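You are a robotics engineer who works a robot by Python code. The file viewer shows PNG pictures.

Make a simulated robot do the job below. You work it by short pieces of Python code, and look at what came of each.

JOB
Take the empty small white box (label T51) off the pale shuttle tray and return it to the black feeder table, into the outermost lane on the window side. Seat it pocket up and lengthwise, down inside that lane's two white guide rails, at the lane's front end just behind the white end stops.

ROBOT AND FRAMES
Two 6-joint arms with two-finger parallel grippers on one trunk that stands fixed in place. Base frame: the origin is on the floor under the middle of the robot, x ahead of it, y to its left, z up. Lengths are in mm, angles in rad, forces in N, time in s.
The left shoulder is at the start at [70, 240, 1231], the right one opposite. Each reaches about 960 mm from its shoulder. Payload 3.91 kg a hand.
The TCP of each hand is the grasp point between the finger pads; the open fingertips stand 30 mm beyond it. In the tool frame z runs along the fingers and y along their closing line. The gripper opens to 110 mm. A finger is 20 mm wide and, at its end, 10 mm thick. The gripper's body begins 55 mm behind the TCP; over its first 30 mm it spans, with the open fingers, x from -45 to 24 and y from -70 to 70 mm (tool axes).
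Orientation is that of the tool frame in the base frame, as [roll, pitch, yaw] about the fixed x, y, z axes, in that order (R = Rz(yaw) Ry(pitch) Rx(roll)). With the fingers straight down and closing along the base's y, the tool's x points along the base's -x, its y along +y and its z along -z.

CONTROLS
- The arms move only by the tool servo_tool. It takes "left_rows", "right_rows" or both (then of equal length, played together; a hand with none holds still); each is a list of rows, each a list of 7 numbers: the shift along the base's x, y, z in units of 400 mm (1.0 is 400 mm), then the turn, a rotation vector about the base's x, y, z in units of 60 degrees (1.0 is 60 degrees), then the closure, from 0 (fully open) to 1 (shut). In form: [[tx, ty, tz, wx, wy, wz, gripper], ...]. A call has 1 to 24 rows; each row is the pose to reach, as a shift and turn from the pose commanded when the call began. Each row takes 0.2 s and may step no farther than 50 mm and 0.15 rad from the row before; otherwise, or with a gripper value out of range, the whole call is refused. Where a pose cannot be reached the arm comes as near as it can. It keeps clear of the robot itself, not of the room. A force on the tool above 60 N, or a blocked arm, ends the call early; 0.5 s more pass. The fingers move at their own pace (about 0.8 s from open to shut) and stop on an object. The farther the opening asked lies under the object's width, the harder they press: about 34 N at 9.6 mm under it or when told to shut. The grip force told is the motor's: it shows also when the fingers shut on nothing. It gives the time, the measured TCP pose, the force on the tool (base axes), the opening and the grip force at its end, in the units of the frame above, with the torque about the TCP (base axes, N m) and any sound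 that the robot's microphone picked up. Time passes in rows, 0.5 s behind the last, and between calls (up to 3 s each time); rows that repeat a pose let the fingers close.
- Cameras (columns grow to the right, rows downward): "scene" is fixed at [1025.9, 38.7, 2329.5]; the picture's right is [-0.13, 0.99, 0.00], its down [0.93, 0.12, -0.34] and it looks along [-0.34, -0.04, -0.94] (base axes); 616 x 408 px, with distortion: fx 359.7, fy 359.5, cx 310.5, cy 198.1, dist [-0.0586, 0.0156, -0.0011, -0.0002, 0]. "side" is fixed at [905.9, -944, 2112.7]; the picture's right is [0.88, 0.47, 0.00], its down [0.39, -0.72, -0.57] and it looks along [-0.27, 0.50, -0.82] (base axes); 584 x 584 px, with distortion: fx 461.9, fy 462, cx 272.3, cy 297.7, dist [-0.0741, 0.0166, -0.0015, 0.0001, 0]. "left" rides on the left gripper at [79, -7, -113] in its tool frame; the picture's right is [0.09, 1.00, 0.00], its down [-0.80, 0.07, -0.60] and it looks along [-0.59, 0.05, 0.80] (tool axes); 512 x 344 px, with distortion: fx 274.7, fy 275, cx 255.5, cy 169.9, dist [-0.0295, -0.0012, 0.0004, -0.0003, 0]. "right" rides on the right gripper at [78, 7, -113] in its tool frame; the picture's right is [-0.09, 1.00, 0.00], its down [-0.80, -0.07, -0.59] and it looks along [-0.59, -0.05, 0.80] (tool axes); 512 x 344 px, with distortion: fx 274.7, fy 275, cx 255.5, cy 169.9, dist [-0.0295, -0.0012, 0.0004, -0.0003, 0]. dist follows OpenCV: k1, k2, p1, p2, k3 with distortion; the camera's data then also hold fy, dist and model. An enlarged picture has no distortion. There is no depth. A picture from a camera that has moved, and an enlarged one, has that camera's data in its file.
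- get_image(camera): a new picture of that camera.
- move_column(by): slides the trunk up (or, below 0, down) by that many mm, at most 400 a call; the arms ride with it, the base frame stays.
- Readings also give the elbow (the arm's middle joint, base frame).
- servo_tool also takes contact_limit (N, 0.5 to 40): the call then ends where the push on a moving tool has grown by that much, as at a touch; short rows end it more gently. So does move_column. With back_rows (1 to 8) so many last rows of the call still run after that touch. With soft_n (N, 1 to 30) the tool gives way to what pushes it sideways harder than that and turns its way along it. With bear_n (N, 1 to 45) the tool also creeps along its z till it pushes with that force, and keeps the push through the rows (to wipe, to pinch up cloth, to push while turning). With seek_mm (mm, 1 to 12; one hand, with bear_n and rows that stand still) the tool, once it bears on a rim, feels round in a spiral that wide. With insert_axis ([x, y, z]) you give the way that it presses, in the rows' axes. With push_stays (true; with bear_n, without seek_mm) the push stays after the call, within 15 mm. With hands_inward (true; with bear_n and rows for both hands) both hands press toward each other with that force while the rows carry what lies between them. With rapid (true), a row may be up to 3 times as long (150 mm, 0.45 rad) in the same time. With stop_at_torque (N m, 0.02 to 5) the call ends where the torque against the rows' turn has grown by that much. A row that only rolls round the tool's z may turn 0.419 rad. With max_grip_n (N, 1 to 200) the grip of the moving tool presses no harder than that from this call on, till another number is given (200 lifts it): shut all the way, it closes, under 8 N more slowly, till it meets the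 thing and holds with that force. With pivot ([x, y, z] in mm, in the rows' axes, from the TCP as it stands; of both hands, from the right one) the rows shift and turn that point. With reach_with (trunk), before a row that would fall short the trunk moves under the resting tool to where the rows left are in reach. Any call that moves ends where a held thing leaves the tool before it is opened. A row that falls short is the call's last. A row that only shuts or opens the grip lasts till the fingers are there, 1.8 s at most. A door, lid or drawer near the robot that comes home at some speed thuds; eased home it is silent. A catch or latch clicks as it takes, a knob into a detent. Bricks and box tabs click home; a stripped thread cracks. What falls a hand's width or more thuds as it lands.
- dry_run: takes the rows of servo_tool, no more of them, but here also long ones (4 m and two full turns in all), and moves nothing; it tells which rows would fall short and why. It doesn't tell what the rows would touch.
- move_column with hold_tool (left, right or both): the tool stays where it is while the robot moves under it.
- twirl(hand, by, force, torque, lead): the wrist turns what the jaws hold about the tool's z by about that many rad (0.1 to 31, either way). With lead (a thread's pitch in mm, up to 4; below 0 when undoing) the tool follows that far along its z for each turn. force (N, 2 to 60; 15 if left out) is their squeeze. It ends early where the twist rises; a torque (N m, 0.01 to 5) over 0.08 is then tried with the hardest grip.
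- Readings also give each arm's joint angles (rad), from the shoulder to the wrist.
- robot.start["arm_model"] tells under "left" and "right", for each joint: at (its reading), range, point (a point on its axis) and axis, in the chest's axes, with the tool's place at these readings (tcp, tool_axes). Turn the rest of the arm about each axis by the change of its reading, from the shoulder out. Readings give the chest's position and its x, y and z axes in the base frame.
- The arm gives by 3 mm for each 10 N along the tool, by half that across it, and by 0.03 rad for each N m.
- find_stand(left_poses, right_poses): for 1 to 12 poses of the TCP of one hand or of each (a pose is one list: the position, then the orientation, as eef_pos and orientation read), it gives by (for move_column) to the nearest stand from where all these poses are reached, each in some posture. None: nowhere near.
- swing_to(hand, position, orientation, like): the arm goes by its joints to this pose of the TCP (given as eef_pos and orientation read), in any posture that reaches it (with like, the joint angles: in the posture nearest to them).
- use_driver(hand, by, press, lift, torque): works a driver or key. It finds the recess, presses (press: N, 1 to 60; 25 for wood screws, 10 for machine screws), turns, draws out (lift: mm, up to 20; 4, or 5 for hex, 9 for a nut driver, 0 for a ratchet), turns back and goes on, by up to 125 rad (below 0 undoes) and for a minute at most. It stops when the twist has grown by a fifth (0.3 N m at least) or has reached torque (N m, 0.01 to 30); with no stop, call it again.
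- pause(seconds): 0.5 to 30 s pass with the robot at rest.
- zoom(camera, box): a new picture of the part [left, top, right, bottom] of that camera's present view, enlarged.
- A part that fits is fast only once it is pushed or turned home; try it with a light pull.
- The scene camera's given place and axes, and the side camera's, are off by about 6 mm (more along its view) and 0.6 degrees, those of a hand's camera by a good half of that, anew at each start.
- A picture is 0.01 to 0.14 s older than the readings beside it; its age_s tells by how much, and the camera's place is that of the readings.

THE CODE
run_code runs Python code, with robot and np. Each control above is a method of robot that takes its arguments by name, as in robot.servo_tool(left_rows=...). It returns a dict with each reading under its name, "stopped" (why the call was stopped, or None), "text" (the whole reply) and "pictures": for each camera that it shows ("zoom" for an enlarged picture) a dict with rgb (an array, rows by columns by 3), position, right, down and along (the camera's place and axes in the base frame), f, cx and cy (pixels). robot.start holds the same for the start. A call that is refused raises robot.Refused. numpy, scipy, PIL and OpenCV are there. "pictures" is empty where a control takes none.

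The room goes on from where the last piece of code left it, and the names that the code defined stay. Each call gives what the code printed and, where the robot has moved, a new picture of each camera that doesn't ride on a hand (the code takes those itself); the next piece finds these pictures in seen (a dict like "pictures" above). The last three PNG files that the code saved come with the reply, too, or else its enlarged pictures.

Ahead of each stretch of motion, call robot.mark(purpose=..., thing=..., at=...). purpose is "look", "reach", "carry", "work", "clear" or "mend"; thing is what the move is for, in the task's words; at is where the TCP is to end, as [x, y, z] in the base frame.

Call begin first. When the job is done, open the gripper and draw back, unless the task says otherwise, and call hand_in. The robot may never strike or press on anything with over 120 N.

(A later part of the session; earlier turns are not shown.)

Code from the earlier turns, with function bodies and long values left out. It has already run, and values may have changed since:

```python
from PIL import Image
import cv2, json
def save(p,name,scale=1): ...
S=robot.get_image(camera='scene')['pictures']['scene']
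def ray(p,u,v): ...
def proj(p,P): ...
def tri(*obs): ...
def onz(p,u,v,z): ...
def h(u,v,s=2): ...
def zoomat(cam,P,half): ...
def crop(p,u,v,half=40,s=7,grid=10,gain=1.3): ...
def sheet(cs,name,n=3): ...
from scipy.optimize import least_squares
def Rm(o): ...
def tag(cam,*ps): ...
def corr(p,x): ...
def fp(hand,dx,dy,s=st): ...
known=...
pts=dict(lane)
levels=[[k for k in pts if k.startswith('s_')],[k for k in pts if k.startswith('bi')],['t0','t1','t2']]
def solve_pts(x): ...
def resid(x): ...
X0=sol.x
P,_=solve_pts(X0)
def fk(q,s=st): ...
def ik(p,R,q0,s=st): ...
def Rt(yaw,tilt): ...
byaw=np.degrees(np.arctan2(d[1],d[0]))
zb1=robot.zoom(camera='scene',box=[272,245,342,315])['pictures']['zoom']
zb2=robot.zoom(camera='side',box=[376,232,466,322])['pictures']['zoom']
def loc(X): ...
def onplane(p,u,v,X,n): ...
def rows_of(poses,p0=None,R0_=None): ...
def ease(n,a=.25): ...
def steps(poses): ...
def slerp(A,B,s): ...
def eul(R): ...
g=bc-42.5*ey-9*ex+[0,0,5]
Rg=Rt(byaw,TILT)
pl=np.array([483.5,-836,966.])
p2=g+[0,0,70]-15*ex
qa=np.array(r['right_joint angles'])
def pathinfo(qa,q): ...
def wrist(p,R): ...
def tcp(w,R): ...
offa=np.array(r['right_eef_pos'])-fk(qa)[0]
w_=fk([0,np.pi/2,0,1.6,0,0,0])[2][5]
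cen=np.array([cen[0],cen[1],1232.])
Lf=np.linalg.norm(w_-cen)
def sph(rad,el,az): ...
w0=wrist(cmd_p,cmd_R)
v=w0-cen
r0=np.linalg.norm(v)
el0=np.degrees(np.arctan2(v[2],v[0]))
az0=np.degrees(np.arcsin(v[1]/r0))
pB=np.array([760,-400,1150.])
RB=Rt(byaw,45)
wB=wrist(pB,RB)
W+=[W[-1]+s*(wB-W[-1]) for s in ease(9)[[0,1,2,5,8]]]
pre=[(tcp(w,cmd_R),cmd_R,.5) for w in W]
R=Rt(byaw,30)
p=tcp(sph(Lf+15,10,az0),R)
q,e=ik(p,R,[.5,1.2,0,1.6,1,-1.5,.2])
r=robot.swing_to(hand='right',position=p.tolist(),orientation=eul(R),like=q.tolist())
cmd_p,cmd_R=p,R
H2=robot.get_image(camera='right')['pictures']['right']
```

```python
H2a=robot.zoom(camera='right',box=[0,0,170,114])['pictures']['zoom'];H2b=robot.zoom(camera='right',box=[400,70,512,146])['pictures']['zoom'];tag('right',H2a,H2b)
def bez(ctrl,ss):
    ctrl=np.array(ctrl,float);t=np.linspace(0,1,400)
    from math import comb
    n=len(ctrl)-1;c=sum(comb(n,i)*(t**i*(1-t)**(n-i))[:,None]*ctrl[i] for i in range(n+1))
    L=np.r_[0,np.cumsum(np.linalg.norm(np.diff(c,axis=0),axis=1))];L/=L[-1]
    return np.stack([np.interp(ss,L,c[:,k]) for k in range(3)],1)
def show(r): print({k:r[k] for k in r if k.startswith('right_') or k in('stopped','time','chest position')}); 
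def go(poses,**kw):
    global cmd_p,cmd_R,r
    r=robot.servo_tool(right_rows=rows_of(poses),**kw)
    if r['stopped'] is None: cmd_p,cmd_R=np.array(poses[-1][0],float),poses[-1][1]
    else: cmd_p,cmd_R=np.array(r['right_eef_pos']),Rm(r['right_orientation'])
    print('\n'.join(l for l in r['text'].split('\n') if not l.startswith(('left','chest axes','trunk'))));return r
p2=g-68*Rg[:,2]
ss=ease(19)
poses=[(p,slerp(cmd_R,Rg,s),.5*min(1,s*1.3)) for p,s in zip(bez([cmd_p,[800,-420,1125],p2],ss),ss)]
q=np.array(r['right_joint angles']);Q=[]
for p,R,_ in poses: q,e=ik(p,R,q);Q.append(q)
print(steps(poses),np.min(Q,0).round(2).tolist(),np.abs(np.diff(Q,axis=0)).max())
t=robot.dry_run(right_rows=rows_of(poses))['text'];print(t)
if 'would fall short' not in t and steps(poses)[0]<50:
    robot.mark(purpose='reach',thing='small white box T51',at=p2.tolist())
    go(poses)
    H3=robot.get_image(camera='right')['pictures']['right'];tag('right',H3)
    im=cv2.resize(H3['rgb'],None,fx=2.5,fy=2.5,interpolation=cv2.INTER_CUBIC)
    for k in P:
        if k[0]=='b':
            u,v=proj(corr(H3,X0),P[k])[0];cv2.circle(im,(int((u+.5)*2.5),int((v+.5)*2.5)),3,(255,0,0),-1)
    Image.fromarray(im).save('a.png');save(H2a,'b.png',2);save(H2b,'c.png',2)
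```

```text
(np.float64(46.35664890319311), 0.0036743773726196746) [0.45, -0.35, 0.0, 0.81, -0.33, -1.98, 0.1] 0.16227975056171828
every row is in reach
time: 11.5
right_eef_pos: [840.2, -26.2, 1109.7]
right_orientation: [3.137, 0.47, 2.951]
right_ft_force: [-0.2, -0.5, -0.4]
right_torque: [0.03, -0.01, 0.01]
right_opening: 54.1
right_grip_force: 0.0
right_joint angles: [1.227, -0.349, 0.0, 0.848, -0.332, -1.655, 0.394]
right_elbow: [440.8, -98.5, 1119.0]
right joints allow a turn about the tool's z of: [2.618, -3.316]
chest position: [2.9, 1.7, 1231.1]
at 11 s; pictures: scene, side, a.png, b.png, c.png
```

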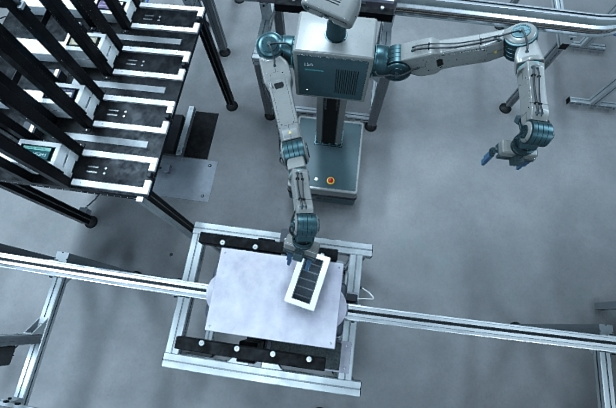

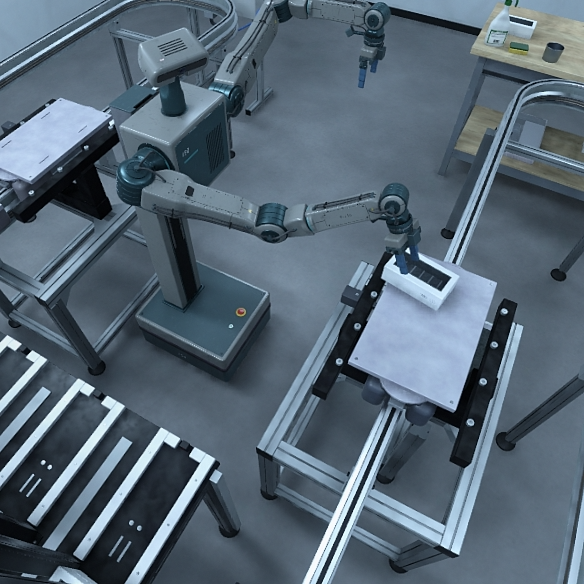

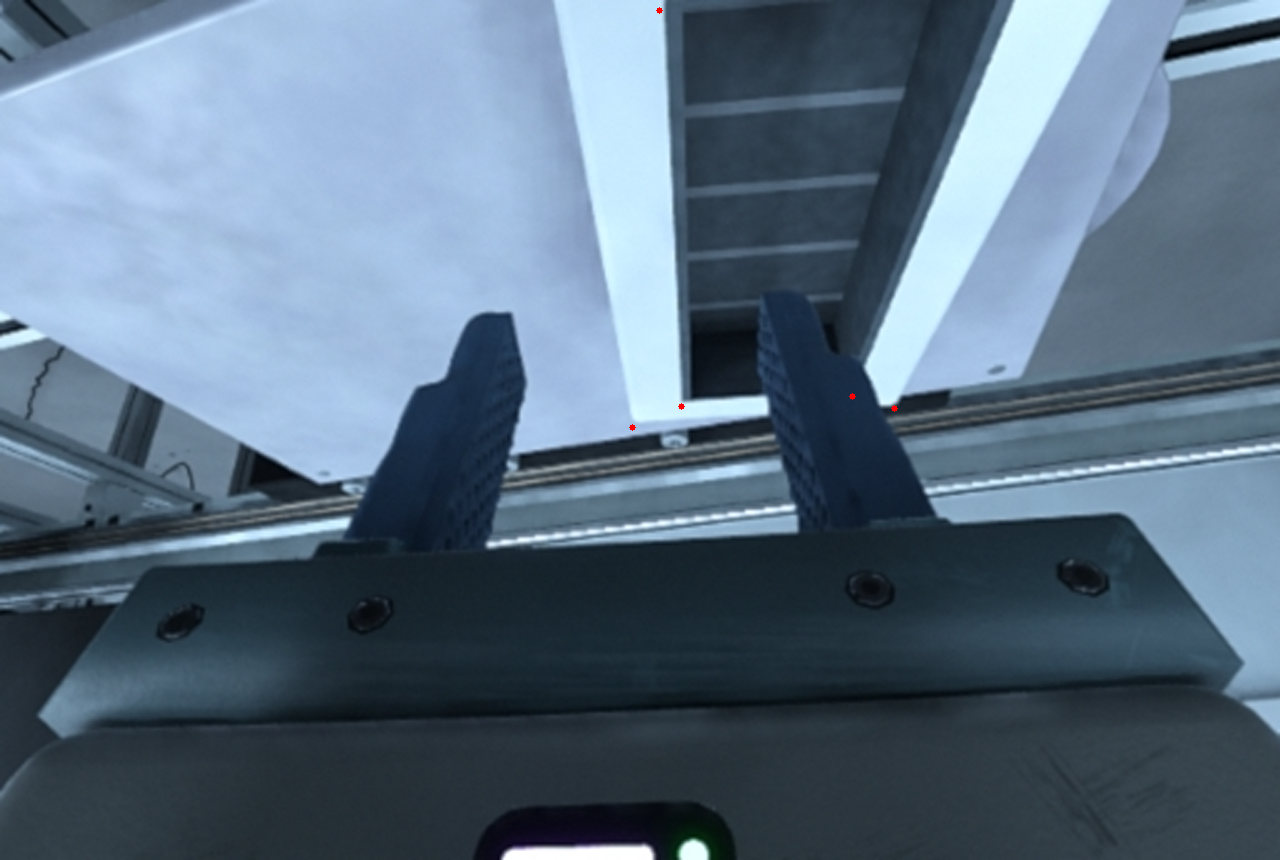

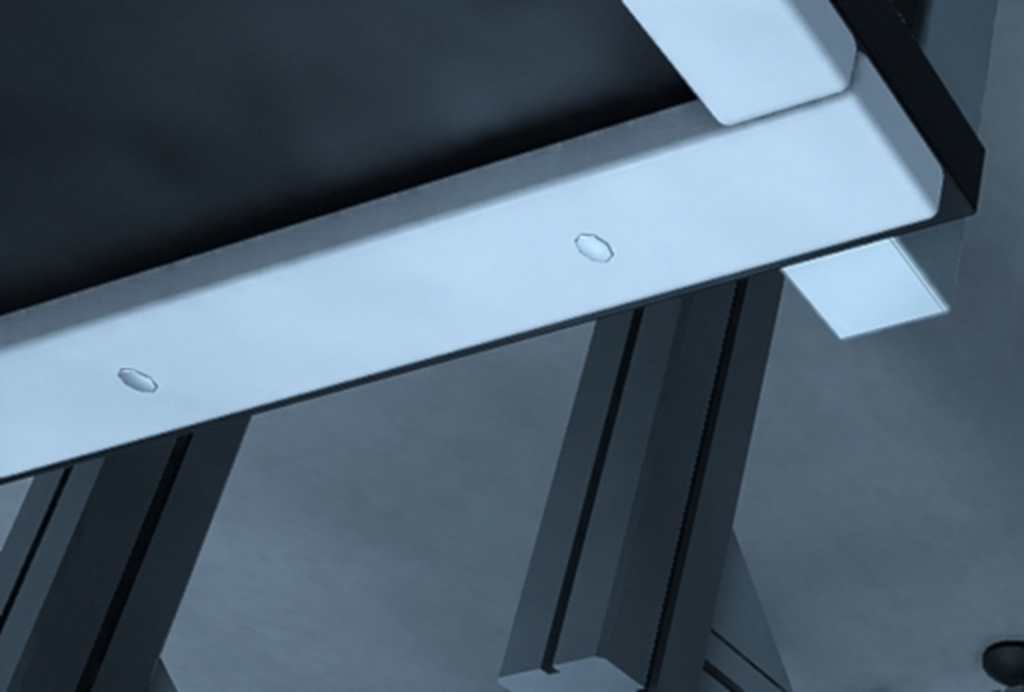

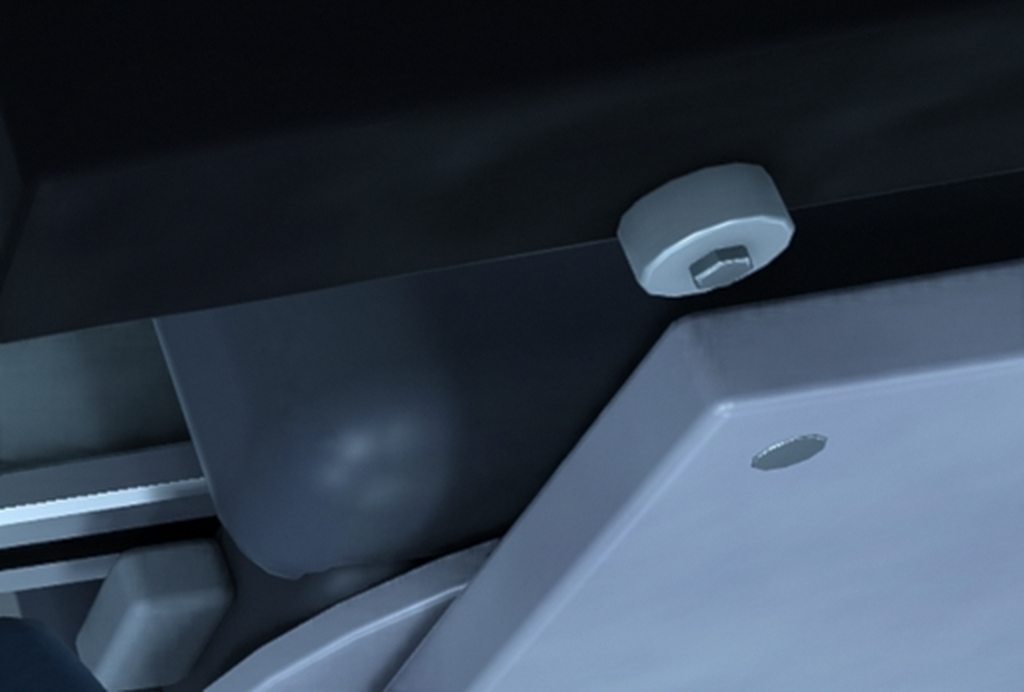

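```python
pts['s_out1'].append((H2a,*h(593.5,247.5)));pts['s_out2'].append((H2a,*h(137.5,380)))
pts['t0'].append((H2b,*h(789,452)));pts['t2'].append((H3,*h(996,369,2.5)));pts['t1'].append((H3,*h(323,473,2.5)))
pts['bi3'].append((H3,*h(682,400.5,2.5)))
pts['rib0']=[(zb1,*h(717,439)),(zb2,*h(622,508)),(H3,*h(877,179,2.5))]
pts['rib1']=[(zb1,*h(745,346)),(zb2,*h(510,444)),(H3,*h(903,94,2.5))]
pts['rib2']=[(zb1,*h(686,534)),(zb2,*h(736,570)),(H3,*h(857,245,2.5))]
del pts['c_in'],pts['c_out']
levels.append(['rib0','rib1','rib2'])
s3=r
known+=[(H3,*h(512,312,2.5),fp('right',-10,-27.05,s3)),(H3,*h(527,384,2.5),fp('right',10,-27.05,s3)),(H3,*h(762,294,2.5),fp('right',-10,27.05,s3)),(H3,*h(756,366,2.5),fp('right',10,27.05,s3))]
sol=least_squares(resid,X0,x_scale=[1,1,1,.001,.001,.001]*3);X1=sol.x
print(sol.cost,(X1.reshape(3,6)*[1,1,1,57.3,57.3,57.3]).round(2).tolist())
P,_=solve_pts(X1)
for k in P: print(k,P[k],tri(*[(corr(p,X1),u,v) for p,u,v in pts[k]])[1])
for p,u,v,X in known: print(proj(corr(p,X1),X)[0]-[u,v],end=' ')
bc=np.mean([P['bi%d'%i] for i in range(4)],0)
d=P['bi2']+P['bi3']-P['bi0']-P['bi1'];byaw=np.degrees(np.arctan2(d[1],d[0]));print('\n',bc,byaw)
ex=np.array([np.cos(np.radians(byaw)),np.sin(np.radians(byaw)),0]);ey=np.cross([0,0,1],ex)
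c3=corr(H3,X1)
for u in [(554,2),(631,415),(665,2),(682,400),(1009,2),(868,358),(1109,2),(899,398)]: print(loc(onz(c3,*h(*u,2.5),bc[2])))
```

```text
42.38813171013799 [[9.1, 4.16, -4.02, -0.55, -0.38, 0.21], [-4.47, -1.22, 7.8, 0.06, -0.25, -0.33], [0.35, -1.15, 5.15, 0.04, -0.18, -0.28]]
s_in1 [ 454.7 -788.3  916. ] [0.2, 0.1, 0.1]
s_in2 [ 454.5 -907.8  915.6] [0.1, 0.1, 0.2]
s_in3 [  454.4 -1027.6   915.5] [0.3, 0.1, 0.3]
s_out1 [ 598.1 -788.8  915.7] [0.5, 0.1, 0.4, 0.7]
s_out2 [ 597.8 -908.5  915.2] [0.2, 0.2, 0.4]
s_out3 [  597.7 -1028.2   915. ] [0.1, 0.0, 0.1]
dot1 [ 514.2 -947.9  901.5] [0.1, 0.0, 0.1]
dot2 [ 538.  -948.1  901.5] [0.1, 0.0, 0.1]
bo0 [ 780.9  -25.6 1041.2] [0.1, 0.1]
bo1 [ 801.    81.6 1040.6] [0.8, 0.8]
bo2 [ 990.5   44.7 1041.6] [0.3, 0.3]
bo3 [ 970.2  -61.2 1041.9] [0.6, 0.6]
bi0 [ 801.7   -8.4 1042.8] [0.2, 0.2]
bi1 [ 814.3   57.5 1043.3] [0.1, 0.1]
bi2 [ 971.    27.6 1043.1] [0.1, 0.1]
bi3 [ 958.1  -38.  1042.1] [0.2, 0.3, 0.4]
t0 [ 820.9 -319.9  981. ] [0.6, 1.9, 2.2]
t1 [1090.5 -318.4  980.2] [1.5, 1.1, 1.0]
t2 [1090.1  116.7  981.3] [1.1, 1.2, 1.1]
rib0 [ 891.7   38.8 1012.8] [0.1, 0.4, 0.4]
rib1 [ 862.2   44.3 1013.2] [0.4, 0.4, 0.6]
rib2 [ 921.2   33.1 1012.9] [0.1, 0.2, 0.2]
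[-0.9 -0.7] [0.8 1. ] [-1.4  0.6] [ 2.  -1.5] [0.2 0.8] [-3.  -0.5] [-0.1  0.2] [-1.1 -0.2] [-0.9 -1.6] [0.2 0.9] [ 0.1 -2.9] [ 0.2 -0.7] [1.3 0.5] [1.7 1.4] [-2.   0.4] [-0.1  2.3] 
 [ 886.3    9.7 1042.8] -10.75867251525577
[-81.4 -53.6   0. ]
[ 86.9 -54.7   0. ]
[-79.2 -32.9   0. ]
[ 77.3 -33.8   0. ]
[-73.2  33.4   0. ]
[55.9 33.4  0. ]
[-71.6  53.4   0. ]
[88.5 52.6  0. ]
at 11 s; pictures: none, as the robot has not moved
```

```python
g=bc-42.3*ey-8*ex+[0,0,5.5]
robot.mark(purpose='reach',thing='small white box T51',at=g.tolist())
p0=cmd_p.copy()
poses=[(p0+s*(g-p0),Rg,.5) for s in (.15,.42,.68,.86,.96,1)]+[(g,Rg,1)]
go(poses)
H4=robot.get_image(camera='right')['pictures']['right'];tag('right',H4);save(H4,'a.png',2)
z=robot.zoom(camera='side',box=[366,212,476,322])['pictures']['zoom'];save(z,'b.png',1.5)
```

```text
time: 14.6
right_eef_pos: [871.1, -31.1, 1047.8]
right_orientation: [-3.141, 0.468, 2.952]
right_ft_force: [-0.2, -0.1, 0.7]
right_torque: [-0.01, 0.0, 0.02]
right_opening: 23.5
right_grip_force: 33.9
right_joint angles: [1.257, -0.316, 0.0, 0.609, -0.304, -1.454, 0.442]
right_elbow: [446.8, -113.9, 1130.3]
right joints allow a turn about the tool's z of: [2.443, -3.316]
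chest position: [3.3, 1.7, 1231.1]
at 15 s; pictures: scene, side, a.png, b.png
```

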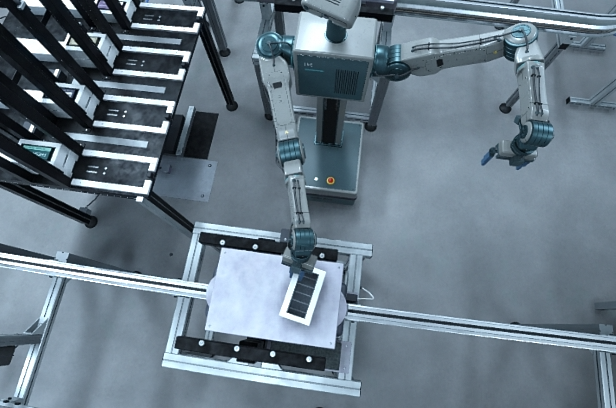

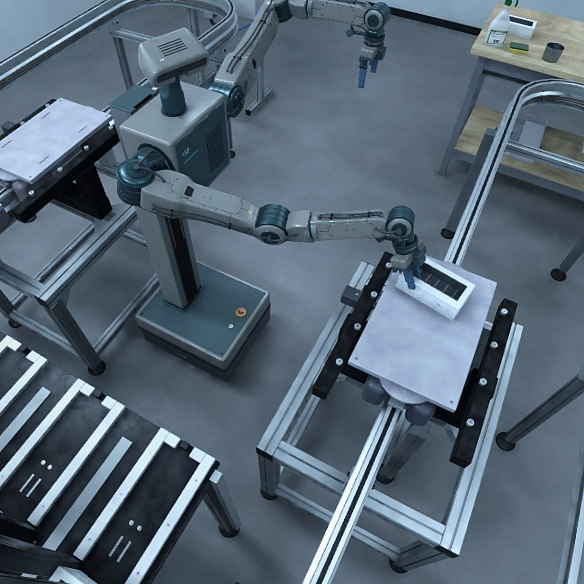

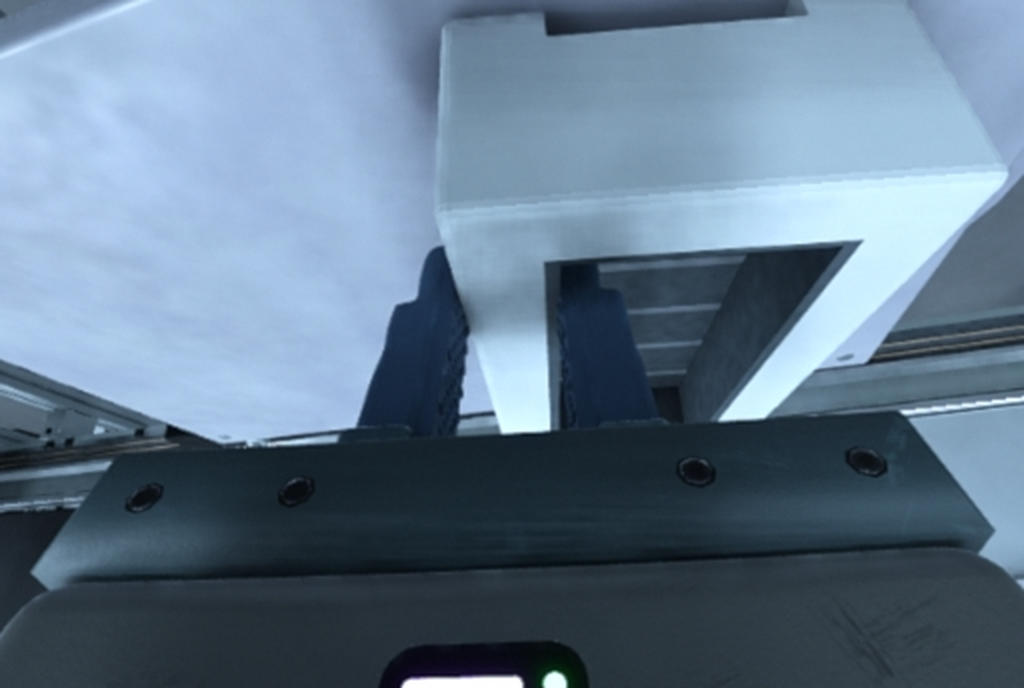

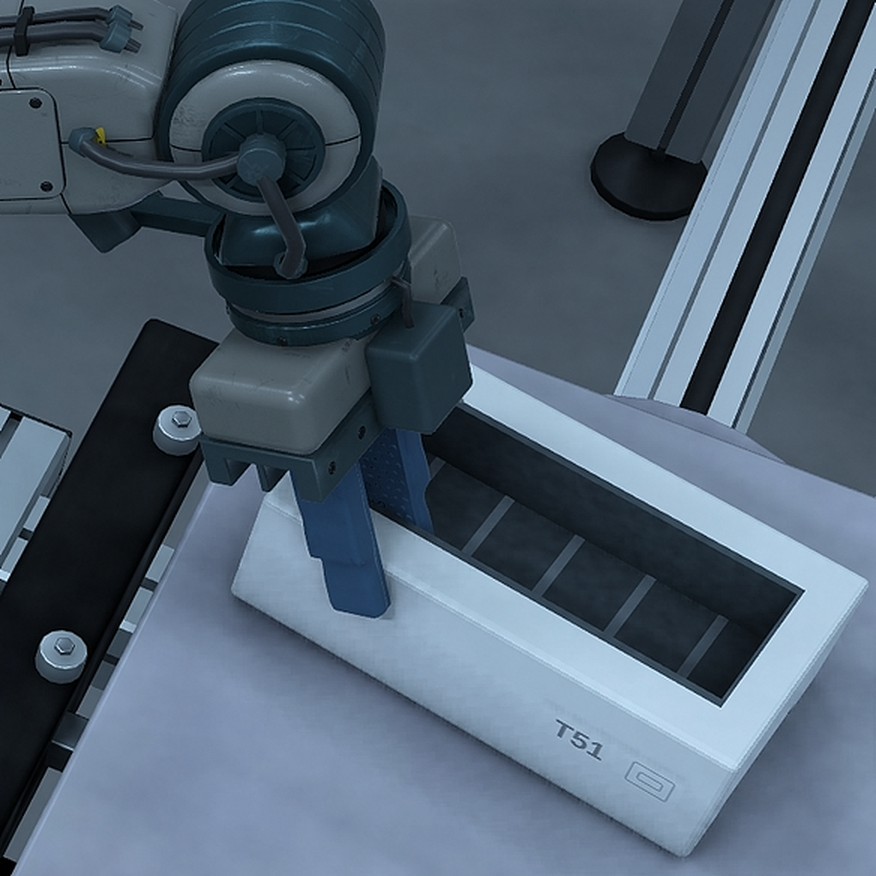

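```python
s4=r
zs=robot.zoom(camera='scene',box=[266,258,336,328])['pictures']['zoom'];tag('scene',zs);tag('side',z);zd=z
save(zs,'a.png',2)
c4=corr(H4,X1)
for u in [(544,262),(863,240)]: print('hand',loc(onz(c4,*h(*u),bc[2])))
for u in [(805,590),(722,708)]: print('side',loc(onz(corr(zd,X1),*h(*u,1.5),bc[2])))
S2=robot.get_image(camera='scene')['pictures']['scene']
Image.fromarray(np.clip(np.abs(S2['rgb'].astype(int)-S['rgb'])*3,0,255).astype(np.uint8)).resize((1232,816)).save('b.png')
print(s4['text'])
```

```text
hand [-28.8 -35.3   0. ]
hand [-28.4  31.3   0. ]
side [131.2  33.3   0. ]
side [131.5 -34.7   0. ]
time: 14.6
left_eef_pos: [441.0, 620.5, 1242.0]
left_orientation: [-3.141, -0.001, 3.141]
left_ft_force: [0.3, 0.3, 0.0]
left_torque: [-0.03, 0.0, 0.01]
left_opening: 110.1
left_grip_force: 0.1
left_joint angles: [0.077, 2.005, 0.0, 1.609, 2.007, -1.63, 0.033]
left_elbow: [75.9, 611.5, 1404.1]
right_eef_pos: [871.1, -31.1, 1047.8]
right_orientation: [-3.141, 0.468, 2.952]
right_ft_force: [-0.2, -0.1, 0.7]
right_torque: [-0.01, 0.0, 0.02]
right_opening: 23.5
right_grip_force: 33.9
right_joint angles: [1.257, -0.316, 0.0, 0.609, -0.304, -1.454, 0.442]
right_elbow: [446.8, -113.9, 1130.3]
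right joints allow a turn about the tool's z of: [2.443, -3.316]
trunk travel left (down, up): [-726.0, 214.0]
chest position: [3.3, 1.7, 1231.1]
chest axes: [[1.0, 0.0, -0.0034], [0.0, 1.0, -0.0022], [0.0034, 0.0022, 1.0]]
at 15 s; pictures: a.png, b.png
```

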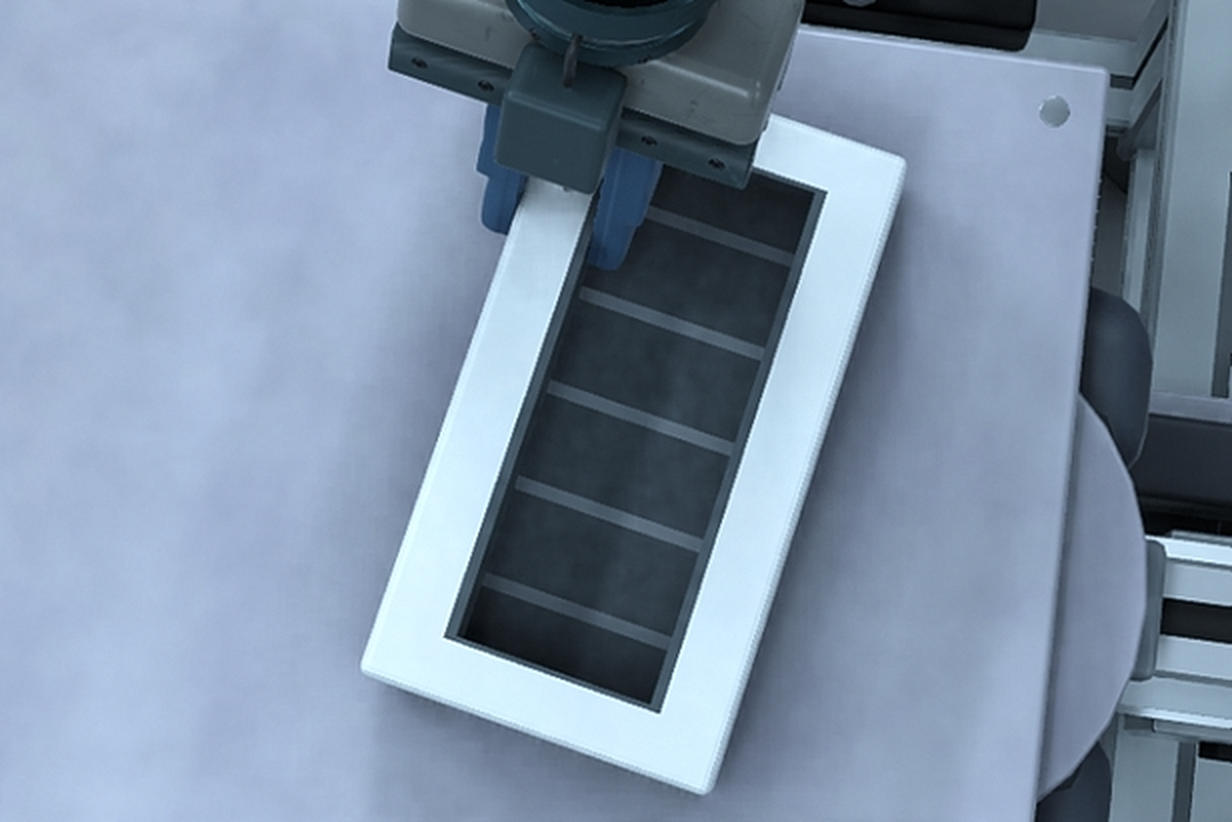

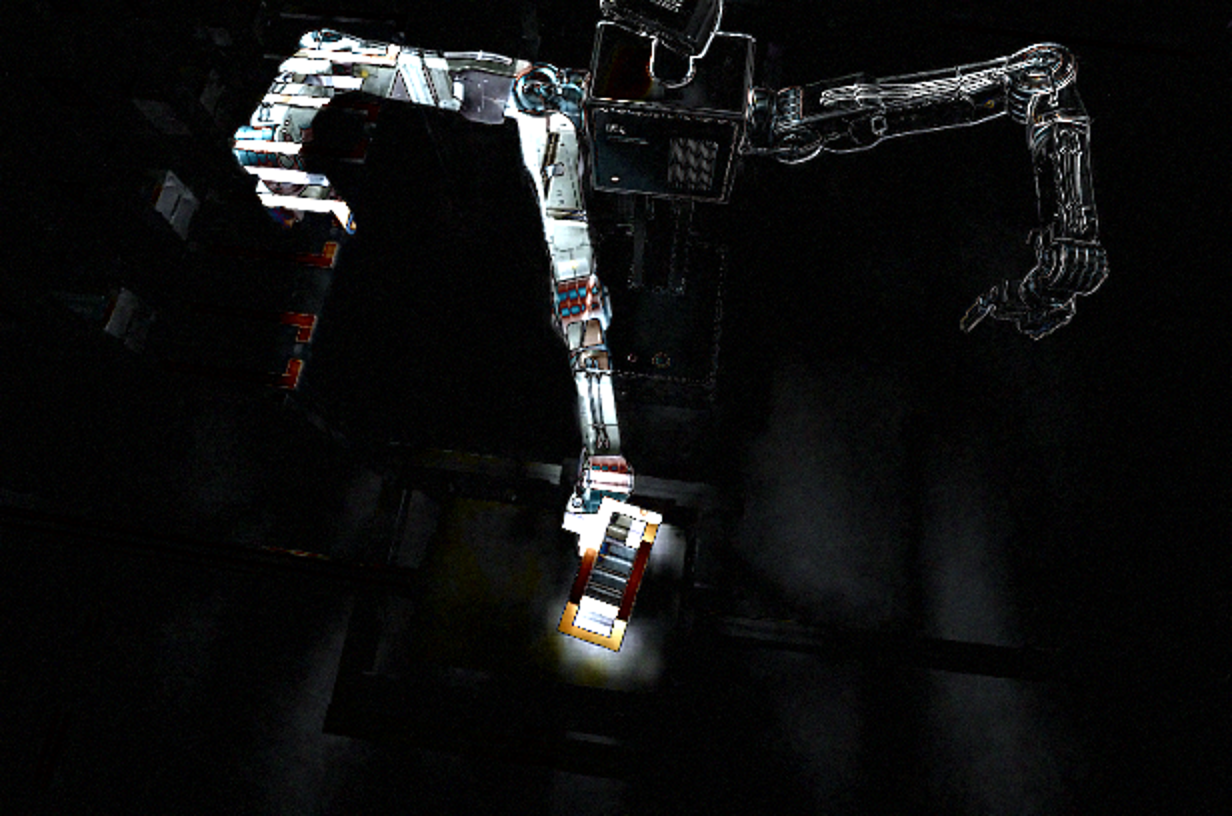

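```python
PK={'i0':(-79.7,-33.4,0),'i1':(-79.7,33.4,0),'i2':(79.7,33.4,0),'i3':(79.7,-33.4,0)}
def fitbox(obs,p0,yaw0,flat=False):
    def f(x):
        R=Rm(x[3:]);res=[]
        for p,u,v,k in obs:
            a,d=ray(corr(p,X1),u,v);res+=list(np.cross(x[:3]+R@np.array(PK[k] if isinstance(k,str) else k)-a,d))
        if flat: res+=list(x[3:5]*1e4)
        return res
    s=least_squares(f,np.r_[p0,0,0,np.radians(yaw0)],x_scale=[1,1,1,.01,.01,.01])
    print('box',s.x[:3],np.degrees(s.x[3:]).round(2).tolist(),np.linalg.norm(s.fun[:3*len(obs)].reshape(-1,3),axis=1));return s.x[:3],Rm(s.x[3:])
bp,bR=fitbox([(H4,*h(544,262),'i0'),(H4,*h(863,240),'i1'),(zd,*h(805,590,1.5),'i2'),(zd,*h(722,708,1.5),'i3'),(zs,*h(828,191),'i1'),(zs,*h(660,713),'i2'),(zs,*h(443,636),'i3')],bc+51*ex,byaw,True)
Rt4=Rm(s4['right_orientation']);rel_p=Rt4.T@(bp-s4['right_eef_pos']);rel_R=Rt4.T@bR;print(rel_p)
up=g+[0,0,55]-10*ex
robot.mark(purpose='carry',thing='small white box T51',at=up.tolist())
p0=cmd_p.copy()
go([(p0+s*(up-p0),Rg,1) for s in (.08,.28,.58,.86,1)])
s5=r
H5=robot.get_image(camera='right')['pictures']['right'];tag('right',H5);save(H5,'a.png',2)
zd5=robot.zoom(camera='side',box=[376,212,486,322])['pictures']['zoom'];save(zd5,'b.png',2);tag('side',zd5)
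zs5=robot.zoom(camera='scene',box=[266,254,336,324])['pictures']['zoom'];tag('scene',zs5);save(zs5,'c.png',2)
```

```text
box [ 936.8   -0.8 1042.6] [0.0, -0.0, -10.66] [0.8 0.7 0.7 0.3 1.4 0.5 0.7]
[-50.1  42.2  31.2]
time: 16.2
right_eef_pos: [861.0, -29.3, 1102.1]
right_orientation: [-3.139, 0.468, 2.952]
right_ft_force: [0.0, 0.0, -1.6]
right_torque: [-0.04, 0.13, 0.0]
right_opening: 23.5
right_grip_force: 33.6
right_joint angles: [1.299, -0.326, 0.0, 0.682, -0.3, -1.566, 0.422]
right_elbow: [448.2, -107.3, 1144.4]
right joints allow a turn about the tool's z of: [2.443, -3.316]
chest position: [5.0, 2.5, 1230.9]
at 16 s; pictures: scene, side, a.png, b.png, c.png
```

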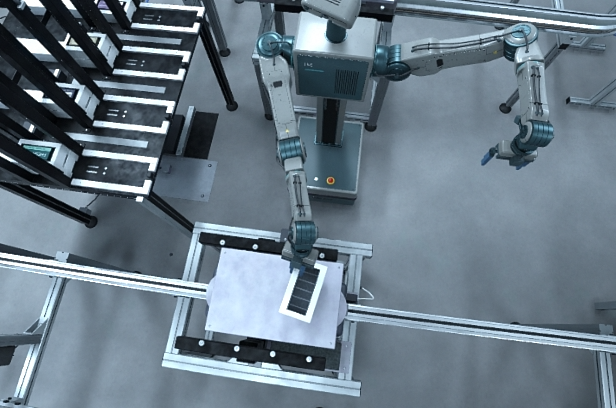

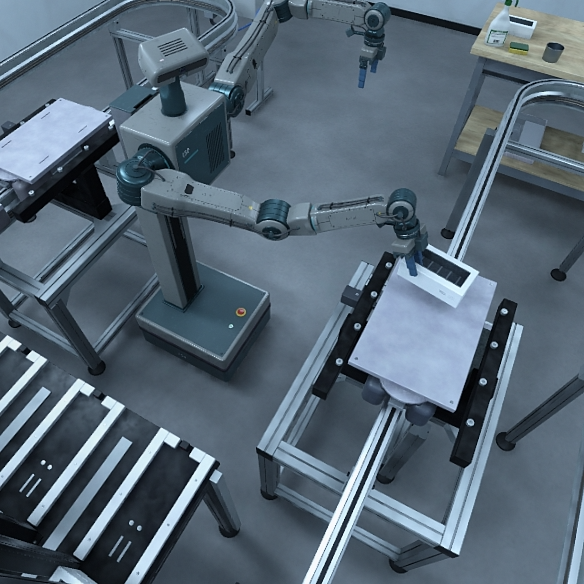

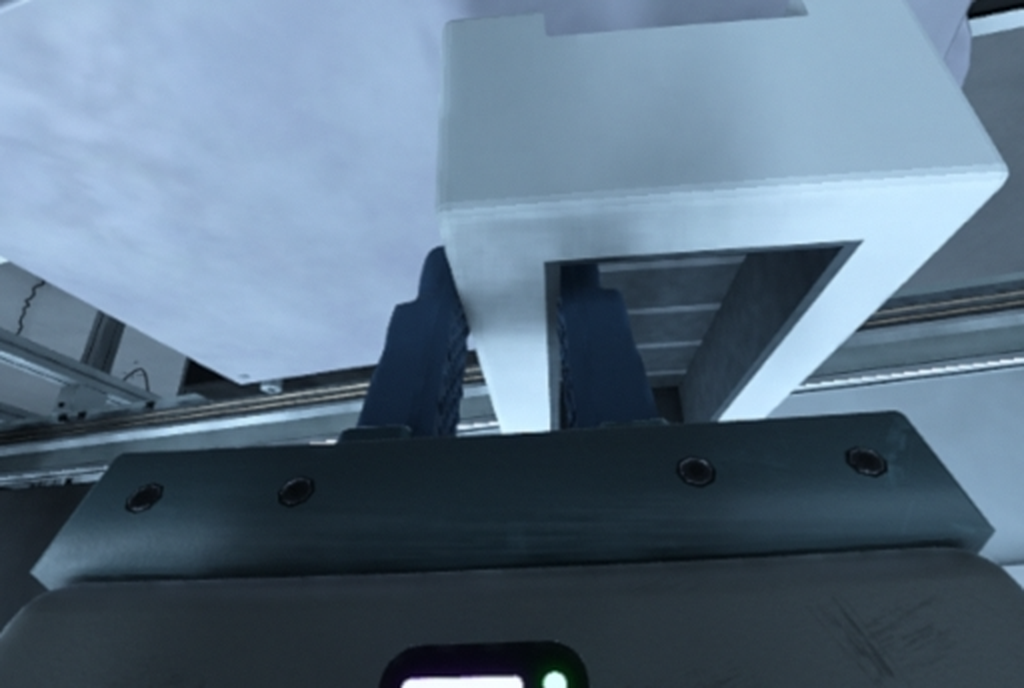

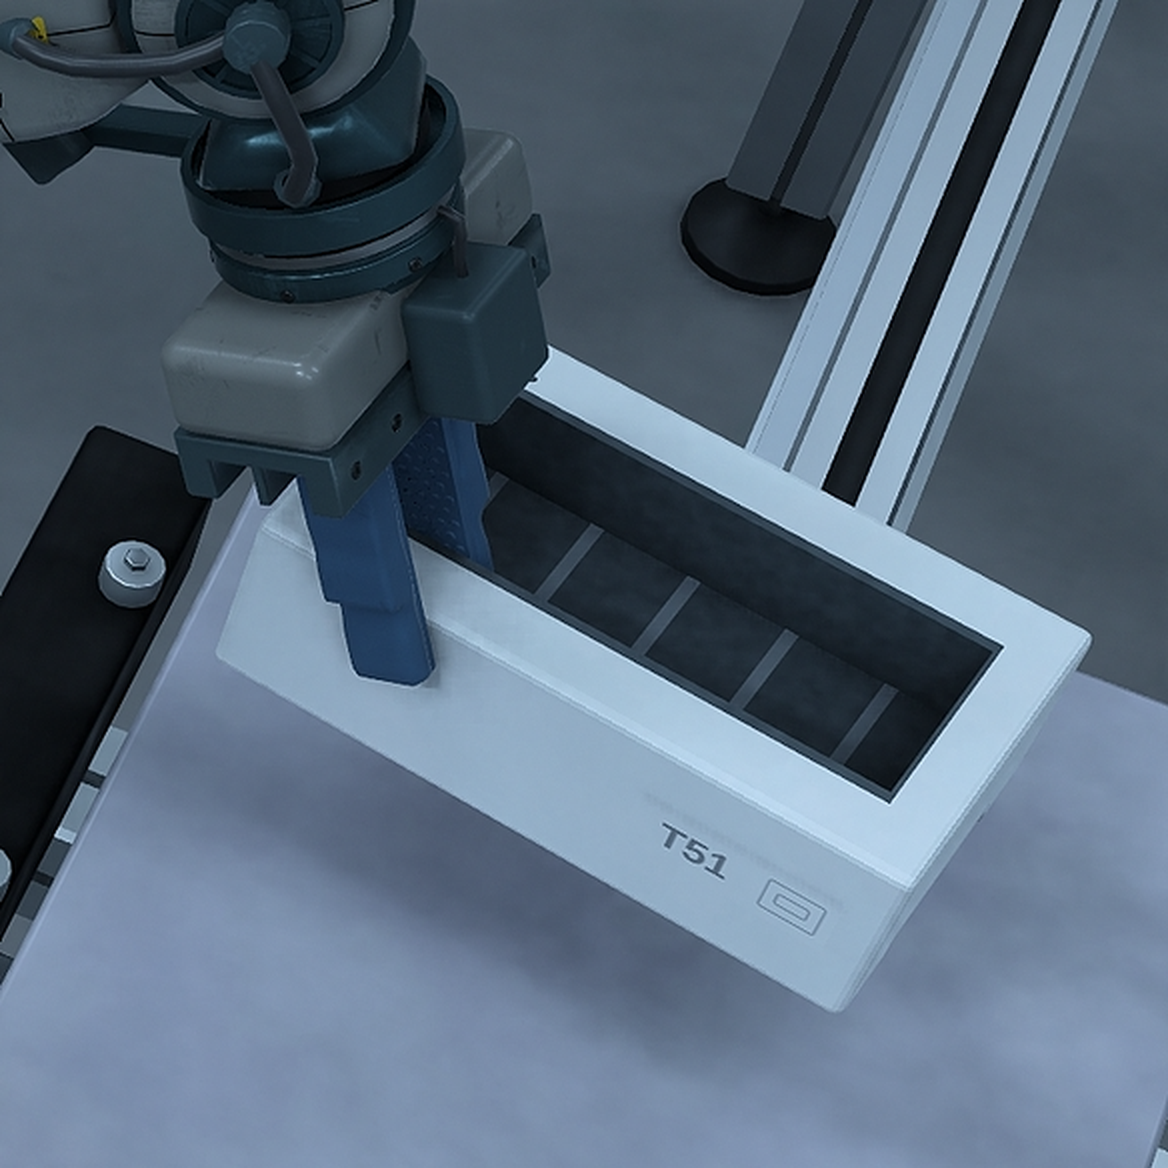

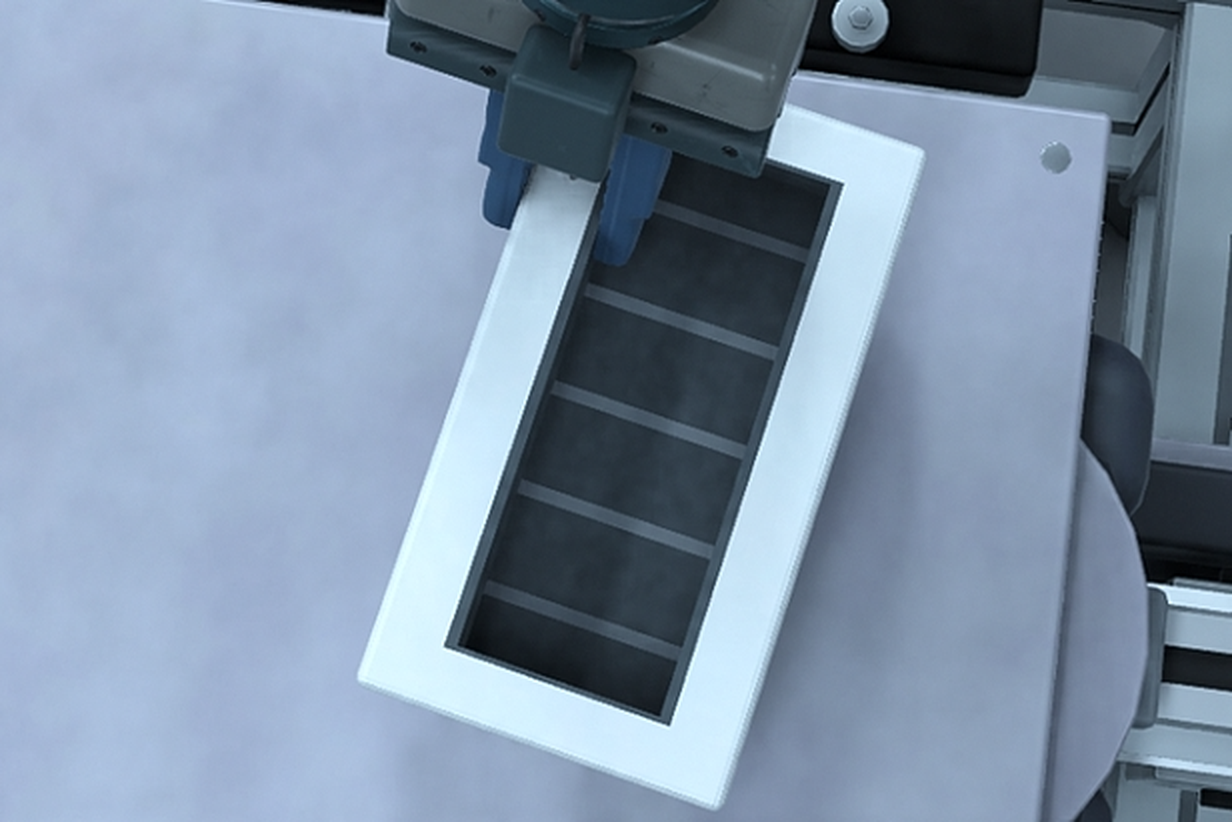

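```python
fitbox([(H5,*h(544,262),'i0'),(H5,*h(863,240),'i1'),(zd5,*h(1005,647),'i2'),(zd5,*h(891,804),'i3'),(zs5,*h(845,183),'i1'),(zs5,*h(671,726),'i2'),(zs5,*h(444,646),'i3')],bp,byaw)
print('expected',s5['right_eef_pos']+Rm(s5['right_orientation'])@rel_p)
def tool_for(bpos,byaw_):
    Rb=Rm([0,0,np.radians(byaw_)]);R=Rb@rel_R.T;return np.array(bpos)-R@rel_p,R
goal=np.array([526.2,-846.5,962.])
ph,Rp=tool_for(goal+[0,0,36],-90.08);print(ph,eul(Rp))
ss=ease(24,.17)
path=bez([cmd_p,[850,-400,1125],[660,-700,1110],ph],ss)
poses=[(p,slerp(cmd_R,Rp,s),1) for p,s in zip(path,ss)]
q=np.array(r['right_joint angles'])
for p,R,_ in poses:
    q,e=ik(p,R,q);b=p+R@rel_p
    cs=np.array([b+R@rel_R@np.array([sx*97,sy*55,-62]) for sx in(-1,1) for sy in (-1,1)])
    print(p,q.round(2).tolist(),fk(q)[2][3].round(),cs.min(0).round(),cs.max(0).round())
print(steps(poses),robot.dry_run(right_rows=rows_of(poses))['text'])
```

```text
box [ 927.5    2.1 1097.4] [0.2, 0.21, -10.72] [0.7 0.8 0.2 0.4 1.3 0.7 0.6]
expected [ 926.7    0.9 1096.8]
[ 484.3 -787.5 1003.2] [-3.1409997745917284, 0.46799947444974865, 1.5659025076514723]
[ 860.5  -34.1 1103.6] [1.3, -0.32, 0.0, 0.66, -0.3, -1.55, 0.43] [ 450. -111. 1149.] [ 821.  -77. 1036.] [1032.   68. 1037.]
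[ 859.9  -50.8 1104.6] [1.29, -0.3, 0.0, 0.7, -0.3, -1.57, 0.43] [ 451. -118. 1142.] [ 820.  -97. 1037.] [1033.   52. 1038.]
[ 858.2  -78.5 1106. ] [1.26, -0.27, 0.0, 0.76, -0.3, -1.61, 0.43] [ 452. -130. 1132.] [ 818. -131. 1039.] [1034.   25. 1039.]
[ 854.7 -117.1 1107.8] [1.24, -0.23, 0.0, 0.83, -0.31, -1.65, 0.43] [ 454. -148. 1120.] [ 815. -179. 1040.] [1034.  -13. 1041.]
[ 849.  -161.7 1109.5] [1.21, -0.17, 0.0, 0.91, -0.3, -1.7, 0.44] [ 455. -170. 1108.] [ 809. -233. 1042.] [1030.  -58. 1043.]
[ 841.6 -206.1 1110.8] [1.18, -0.12, 0.0, 0.97, -0.29, -1.74, 0.45] [ 455. -193. 1098.] [ 802. -287. 1043.] [1025. -102. 1044.]
[ 832.4 -250.3 1111.6] [1.16, -0.06, 0.0, 1.03, -0.28, -1.78, 0.47] [ 454. -218. 1088.] [ 793. -340. 1044.] [1016. -147. 1045.]
[ 821.4 -294.  1111.8] [1.14, 0.01, 0.0, 1.07, -0.26, -1.81, 0.48] [ 451. -244. 1080.] [ 783. -393. 1044.] [1005. -193. 1045.]
[ 808.7 -337.2 1111.5] [1.12, 0.07, 0.0, 1.12, -0.24, -1.84, 0.5] [ 447. -271. 1073.] [ 771. -444. 1044.] [ 991. -238. 1045.]
[ 794.2 -379.9 1110.5] [1.1, 0.14, 0.0, 1.15, -0.21, -1.87, 0.52] [ 441. -298. 1067.] [ 757. -495. 1043.] [ 975. -283. 1044.]
[ 778.  -421.9 1108.7] [1.08, 0.21, 0.0, 1.19, -0.18, -1.89, 0.55] [ 433. -327. 1061.] [ 742. -544. 1041.] [ 956. -328. 1042.]
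[ 760.  -463.1 1106.1] [1.06, 0.29, 0.0, 1.21, -0.15, -1.91, 0.58] [ 422. -356. 1056.] [ 726. -592. 1039.] [ 934. -372. 1039.]
[ 740.2 -503.5 1102.6] [1.03, 0.36, 0.0, 1.24, -0.11, -1.92, 0.62] [ 409. -385. 1052.] [ 708. -638. 1035.] [ 910. -416. 1036.]
[ 718.6 -542.8 1098.1] [1.0, 0.44, 0.0, 1.26, -0.06, -1.93, 0.66] [ 393. -414. 1048.] [ 688. -682. 1031.] [ 883. -460. 1031.]
[ 695.3 -580.9 1092.3] [0.96, 0.52, 0.0, 1.27, -0.01, -1.94, 0.7] [ 374. -443. 1045.] [ 666. -725. 1025.] [ 854. -502. 1025.]
[ 670.1 -617.6 1085.3] [0.92, 0.6, 0.0, 1.29, 0.05, -1.93, 0.75] [ 352. -471. 1043.] [ 643. -766. 1018.] [ 822. -544. 1018.]
[ 643.1 -652.7 1076.7] [0.87, 0.68, 0.0, 1.3, 0.11, -1.93, 0.81] [ 326. -499. 1043.] [ 618. -804. 1009.] [ 787. -584. 1010.]
[ 614.3 -685.8 1066.4] [0.81, 0.77, 0.0, 1.31, 0.19, -1.91, 0.88] [ 297. -525. 1043.] [ 591. -840.  999.] [ 750. -623.  999.]
[ 583.7 -716.5 1054.1] [0.73, 0.86, 0.0, 1.32, 0.28, -1.89, 0.95] [ 264. -551. 1046.] [ 563. -872.  987.] [ 710. -660.  987.]
[ 551.4 -744.3 1039.5] [0.63, 0.95, 0.0, 1.33, 0.38, -1.86, 1.05] [ 226. -575. 1053.] [ 533. -901.  972.] [ 668. -694.  972.]
[ 522.6 -765.2 1025. ] [0.53, 1.04, 0.0, 1.35, 0.48, -1.81, 1.14] [ 192. -594. 1063.] [ 507. -922.  958.] [ 631. -720.  958.]
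[ 501.4 -778.3 1013.3] [0.44, 1.1, 0.0, 1.36, 0.56, -1.77, 1.21] [ 166. -607. 1074.] [ 487. -935.  946.] [ 603. -737.  946.]
[ 488.6 -785.3 1005.8] [0.38, 1.15, 0.0, 1.36, 0.62, -1.74, 1.26] [ 151. -614. 1083.] [ 475. -941.  939.] [ 587. -747.  939.]
[ 484.3 -787.5 1003.2] [0.36, 1.16, 0.0, 1.37, 0.64, -1.73, 1.28] [ 145. -616. 1086.] [ 471. -944.  936.] [ 581. -749.  936.]
(np.float64(45.072448035117496), 0.06967921691980701) every row is in reach
at 16 s; pictures: scene, side
```

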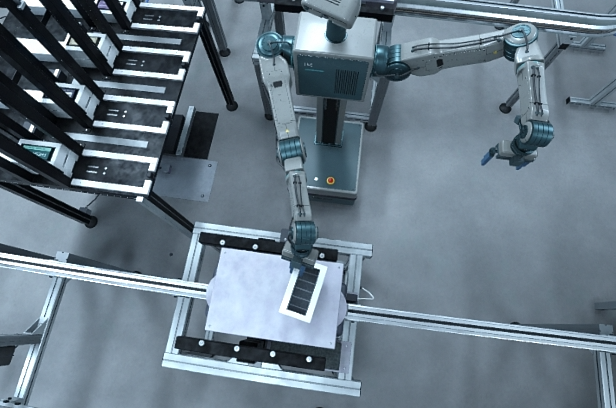

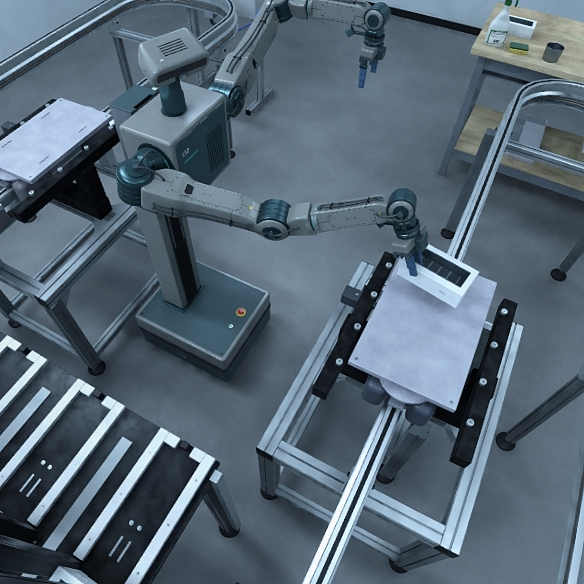

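```python
robot.mark(purpose='carry',thing='small white box T51',at=ph.tolist())
go(poses)
s6=r
H6=robot.get_image(camera='right')['pictures']['right'];tag('right',H6);save(H6,'a.png',2)
zd6=robot.zoom(camera='side',box=[65,415,234,584])['pictures']['zoom'];save(zd6,'b.png',2);tag('side',zd6)
zs6=robot.zoom(camera='scene',box=[60,135,170,210])['pictures']['zoom'];tag('scene',zs6);save(zs6,'c.png',2)
```

```text
time: 21.8
right_eef_pos: [485.7, -789.6, 1003.9]
right_orientation: [-3.135, 0.468, 1.572]
right_ft_force: [0.6, -0.4, -1.2]
right_torque: [0.09, 0.08, 0.01]
right_opening: 23.5
right_grip_force: 33.7
right_joint angles: [0.36, 1.168, 0.0, 1.367, 0.641, -1.731, 1.274]
right_elbow: [145.6, -617.4, 1089.2]
right joints allow a turn about the tool's z of: [1.745, -4.189]
chest position: [3.3, -0.9, 1231.4]
at 22 s; pictures: scene, side, a.png, b.png, c.png
```

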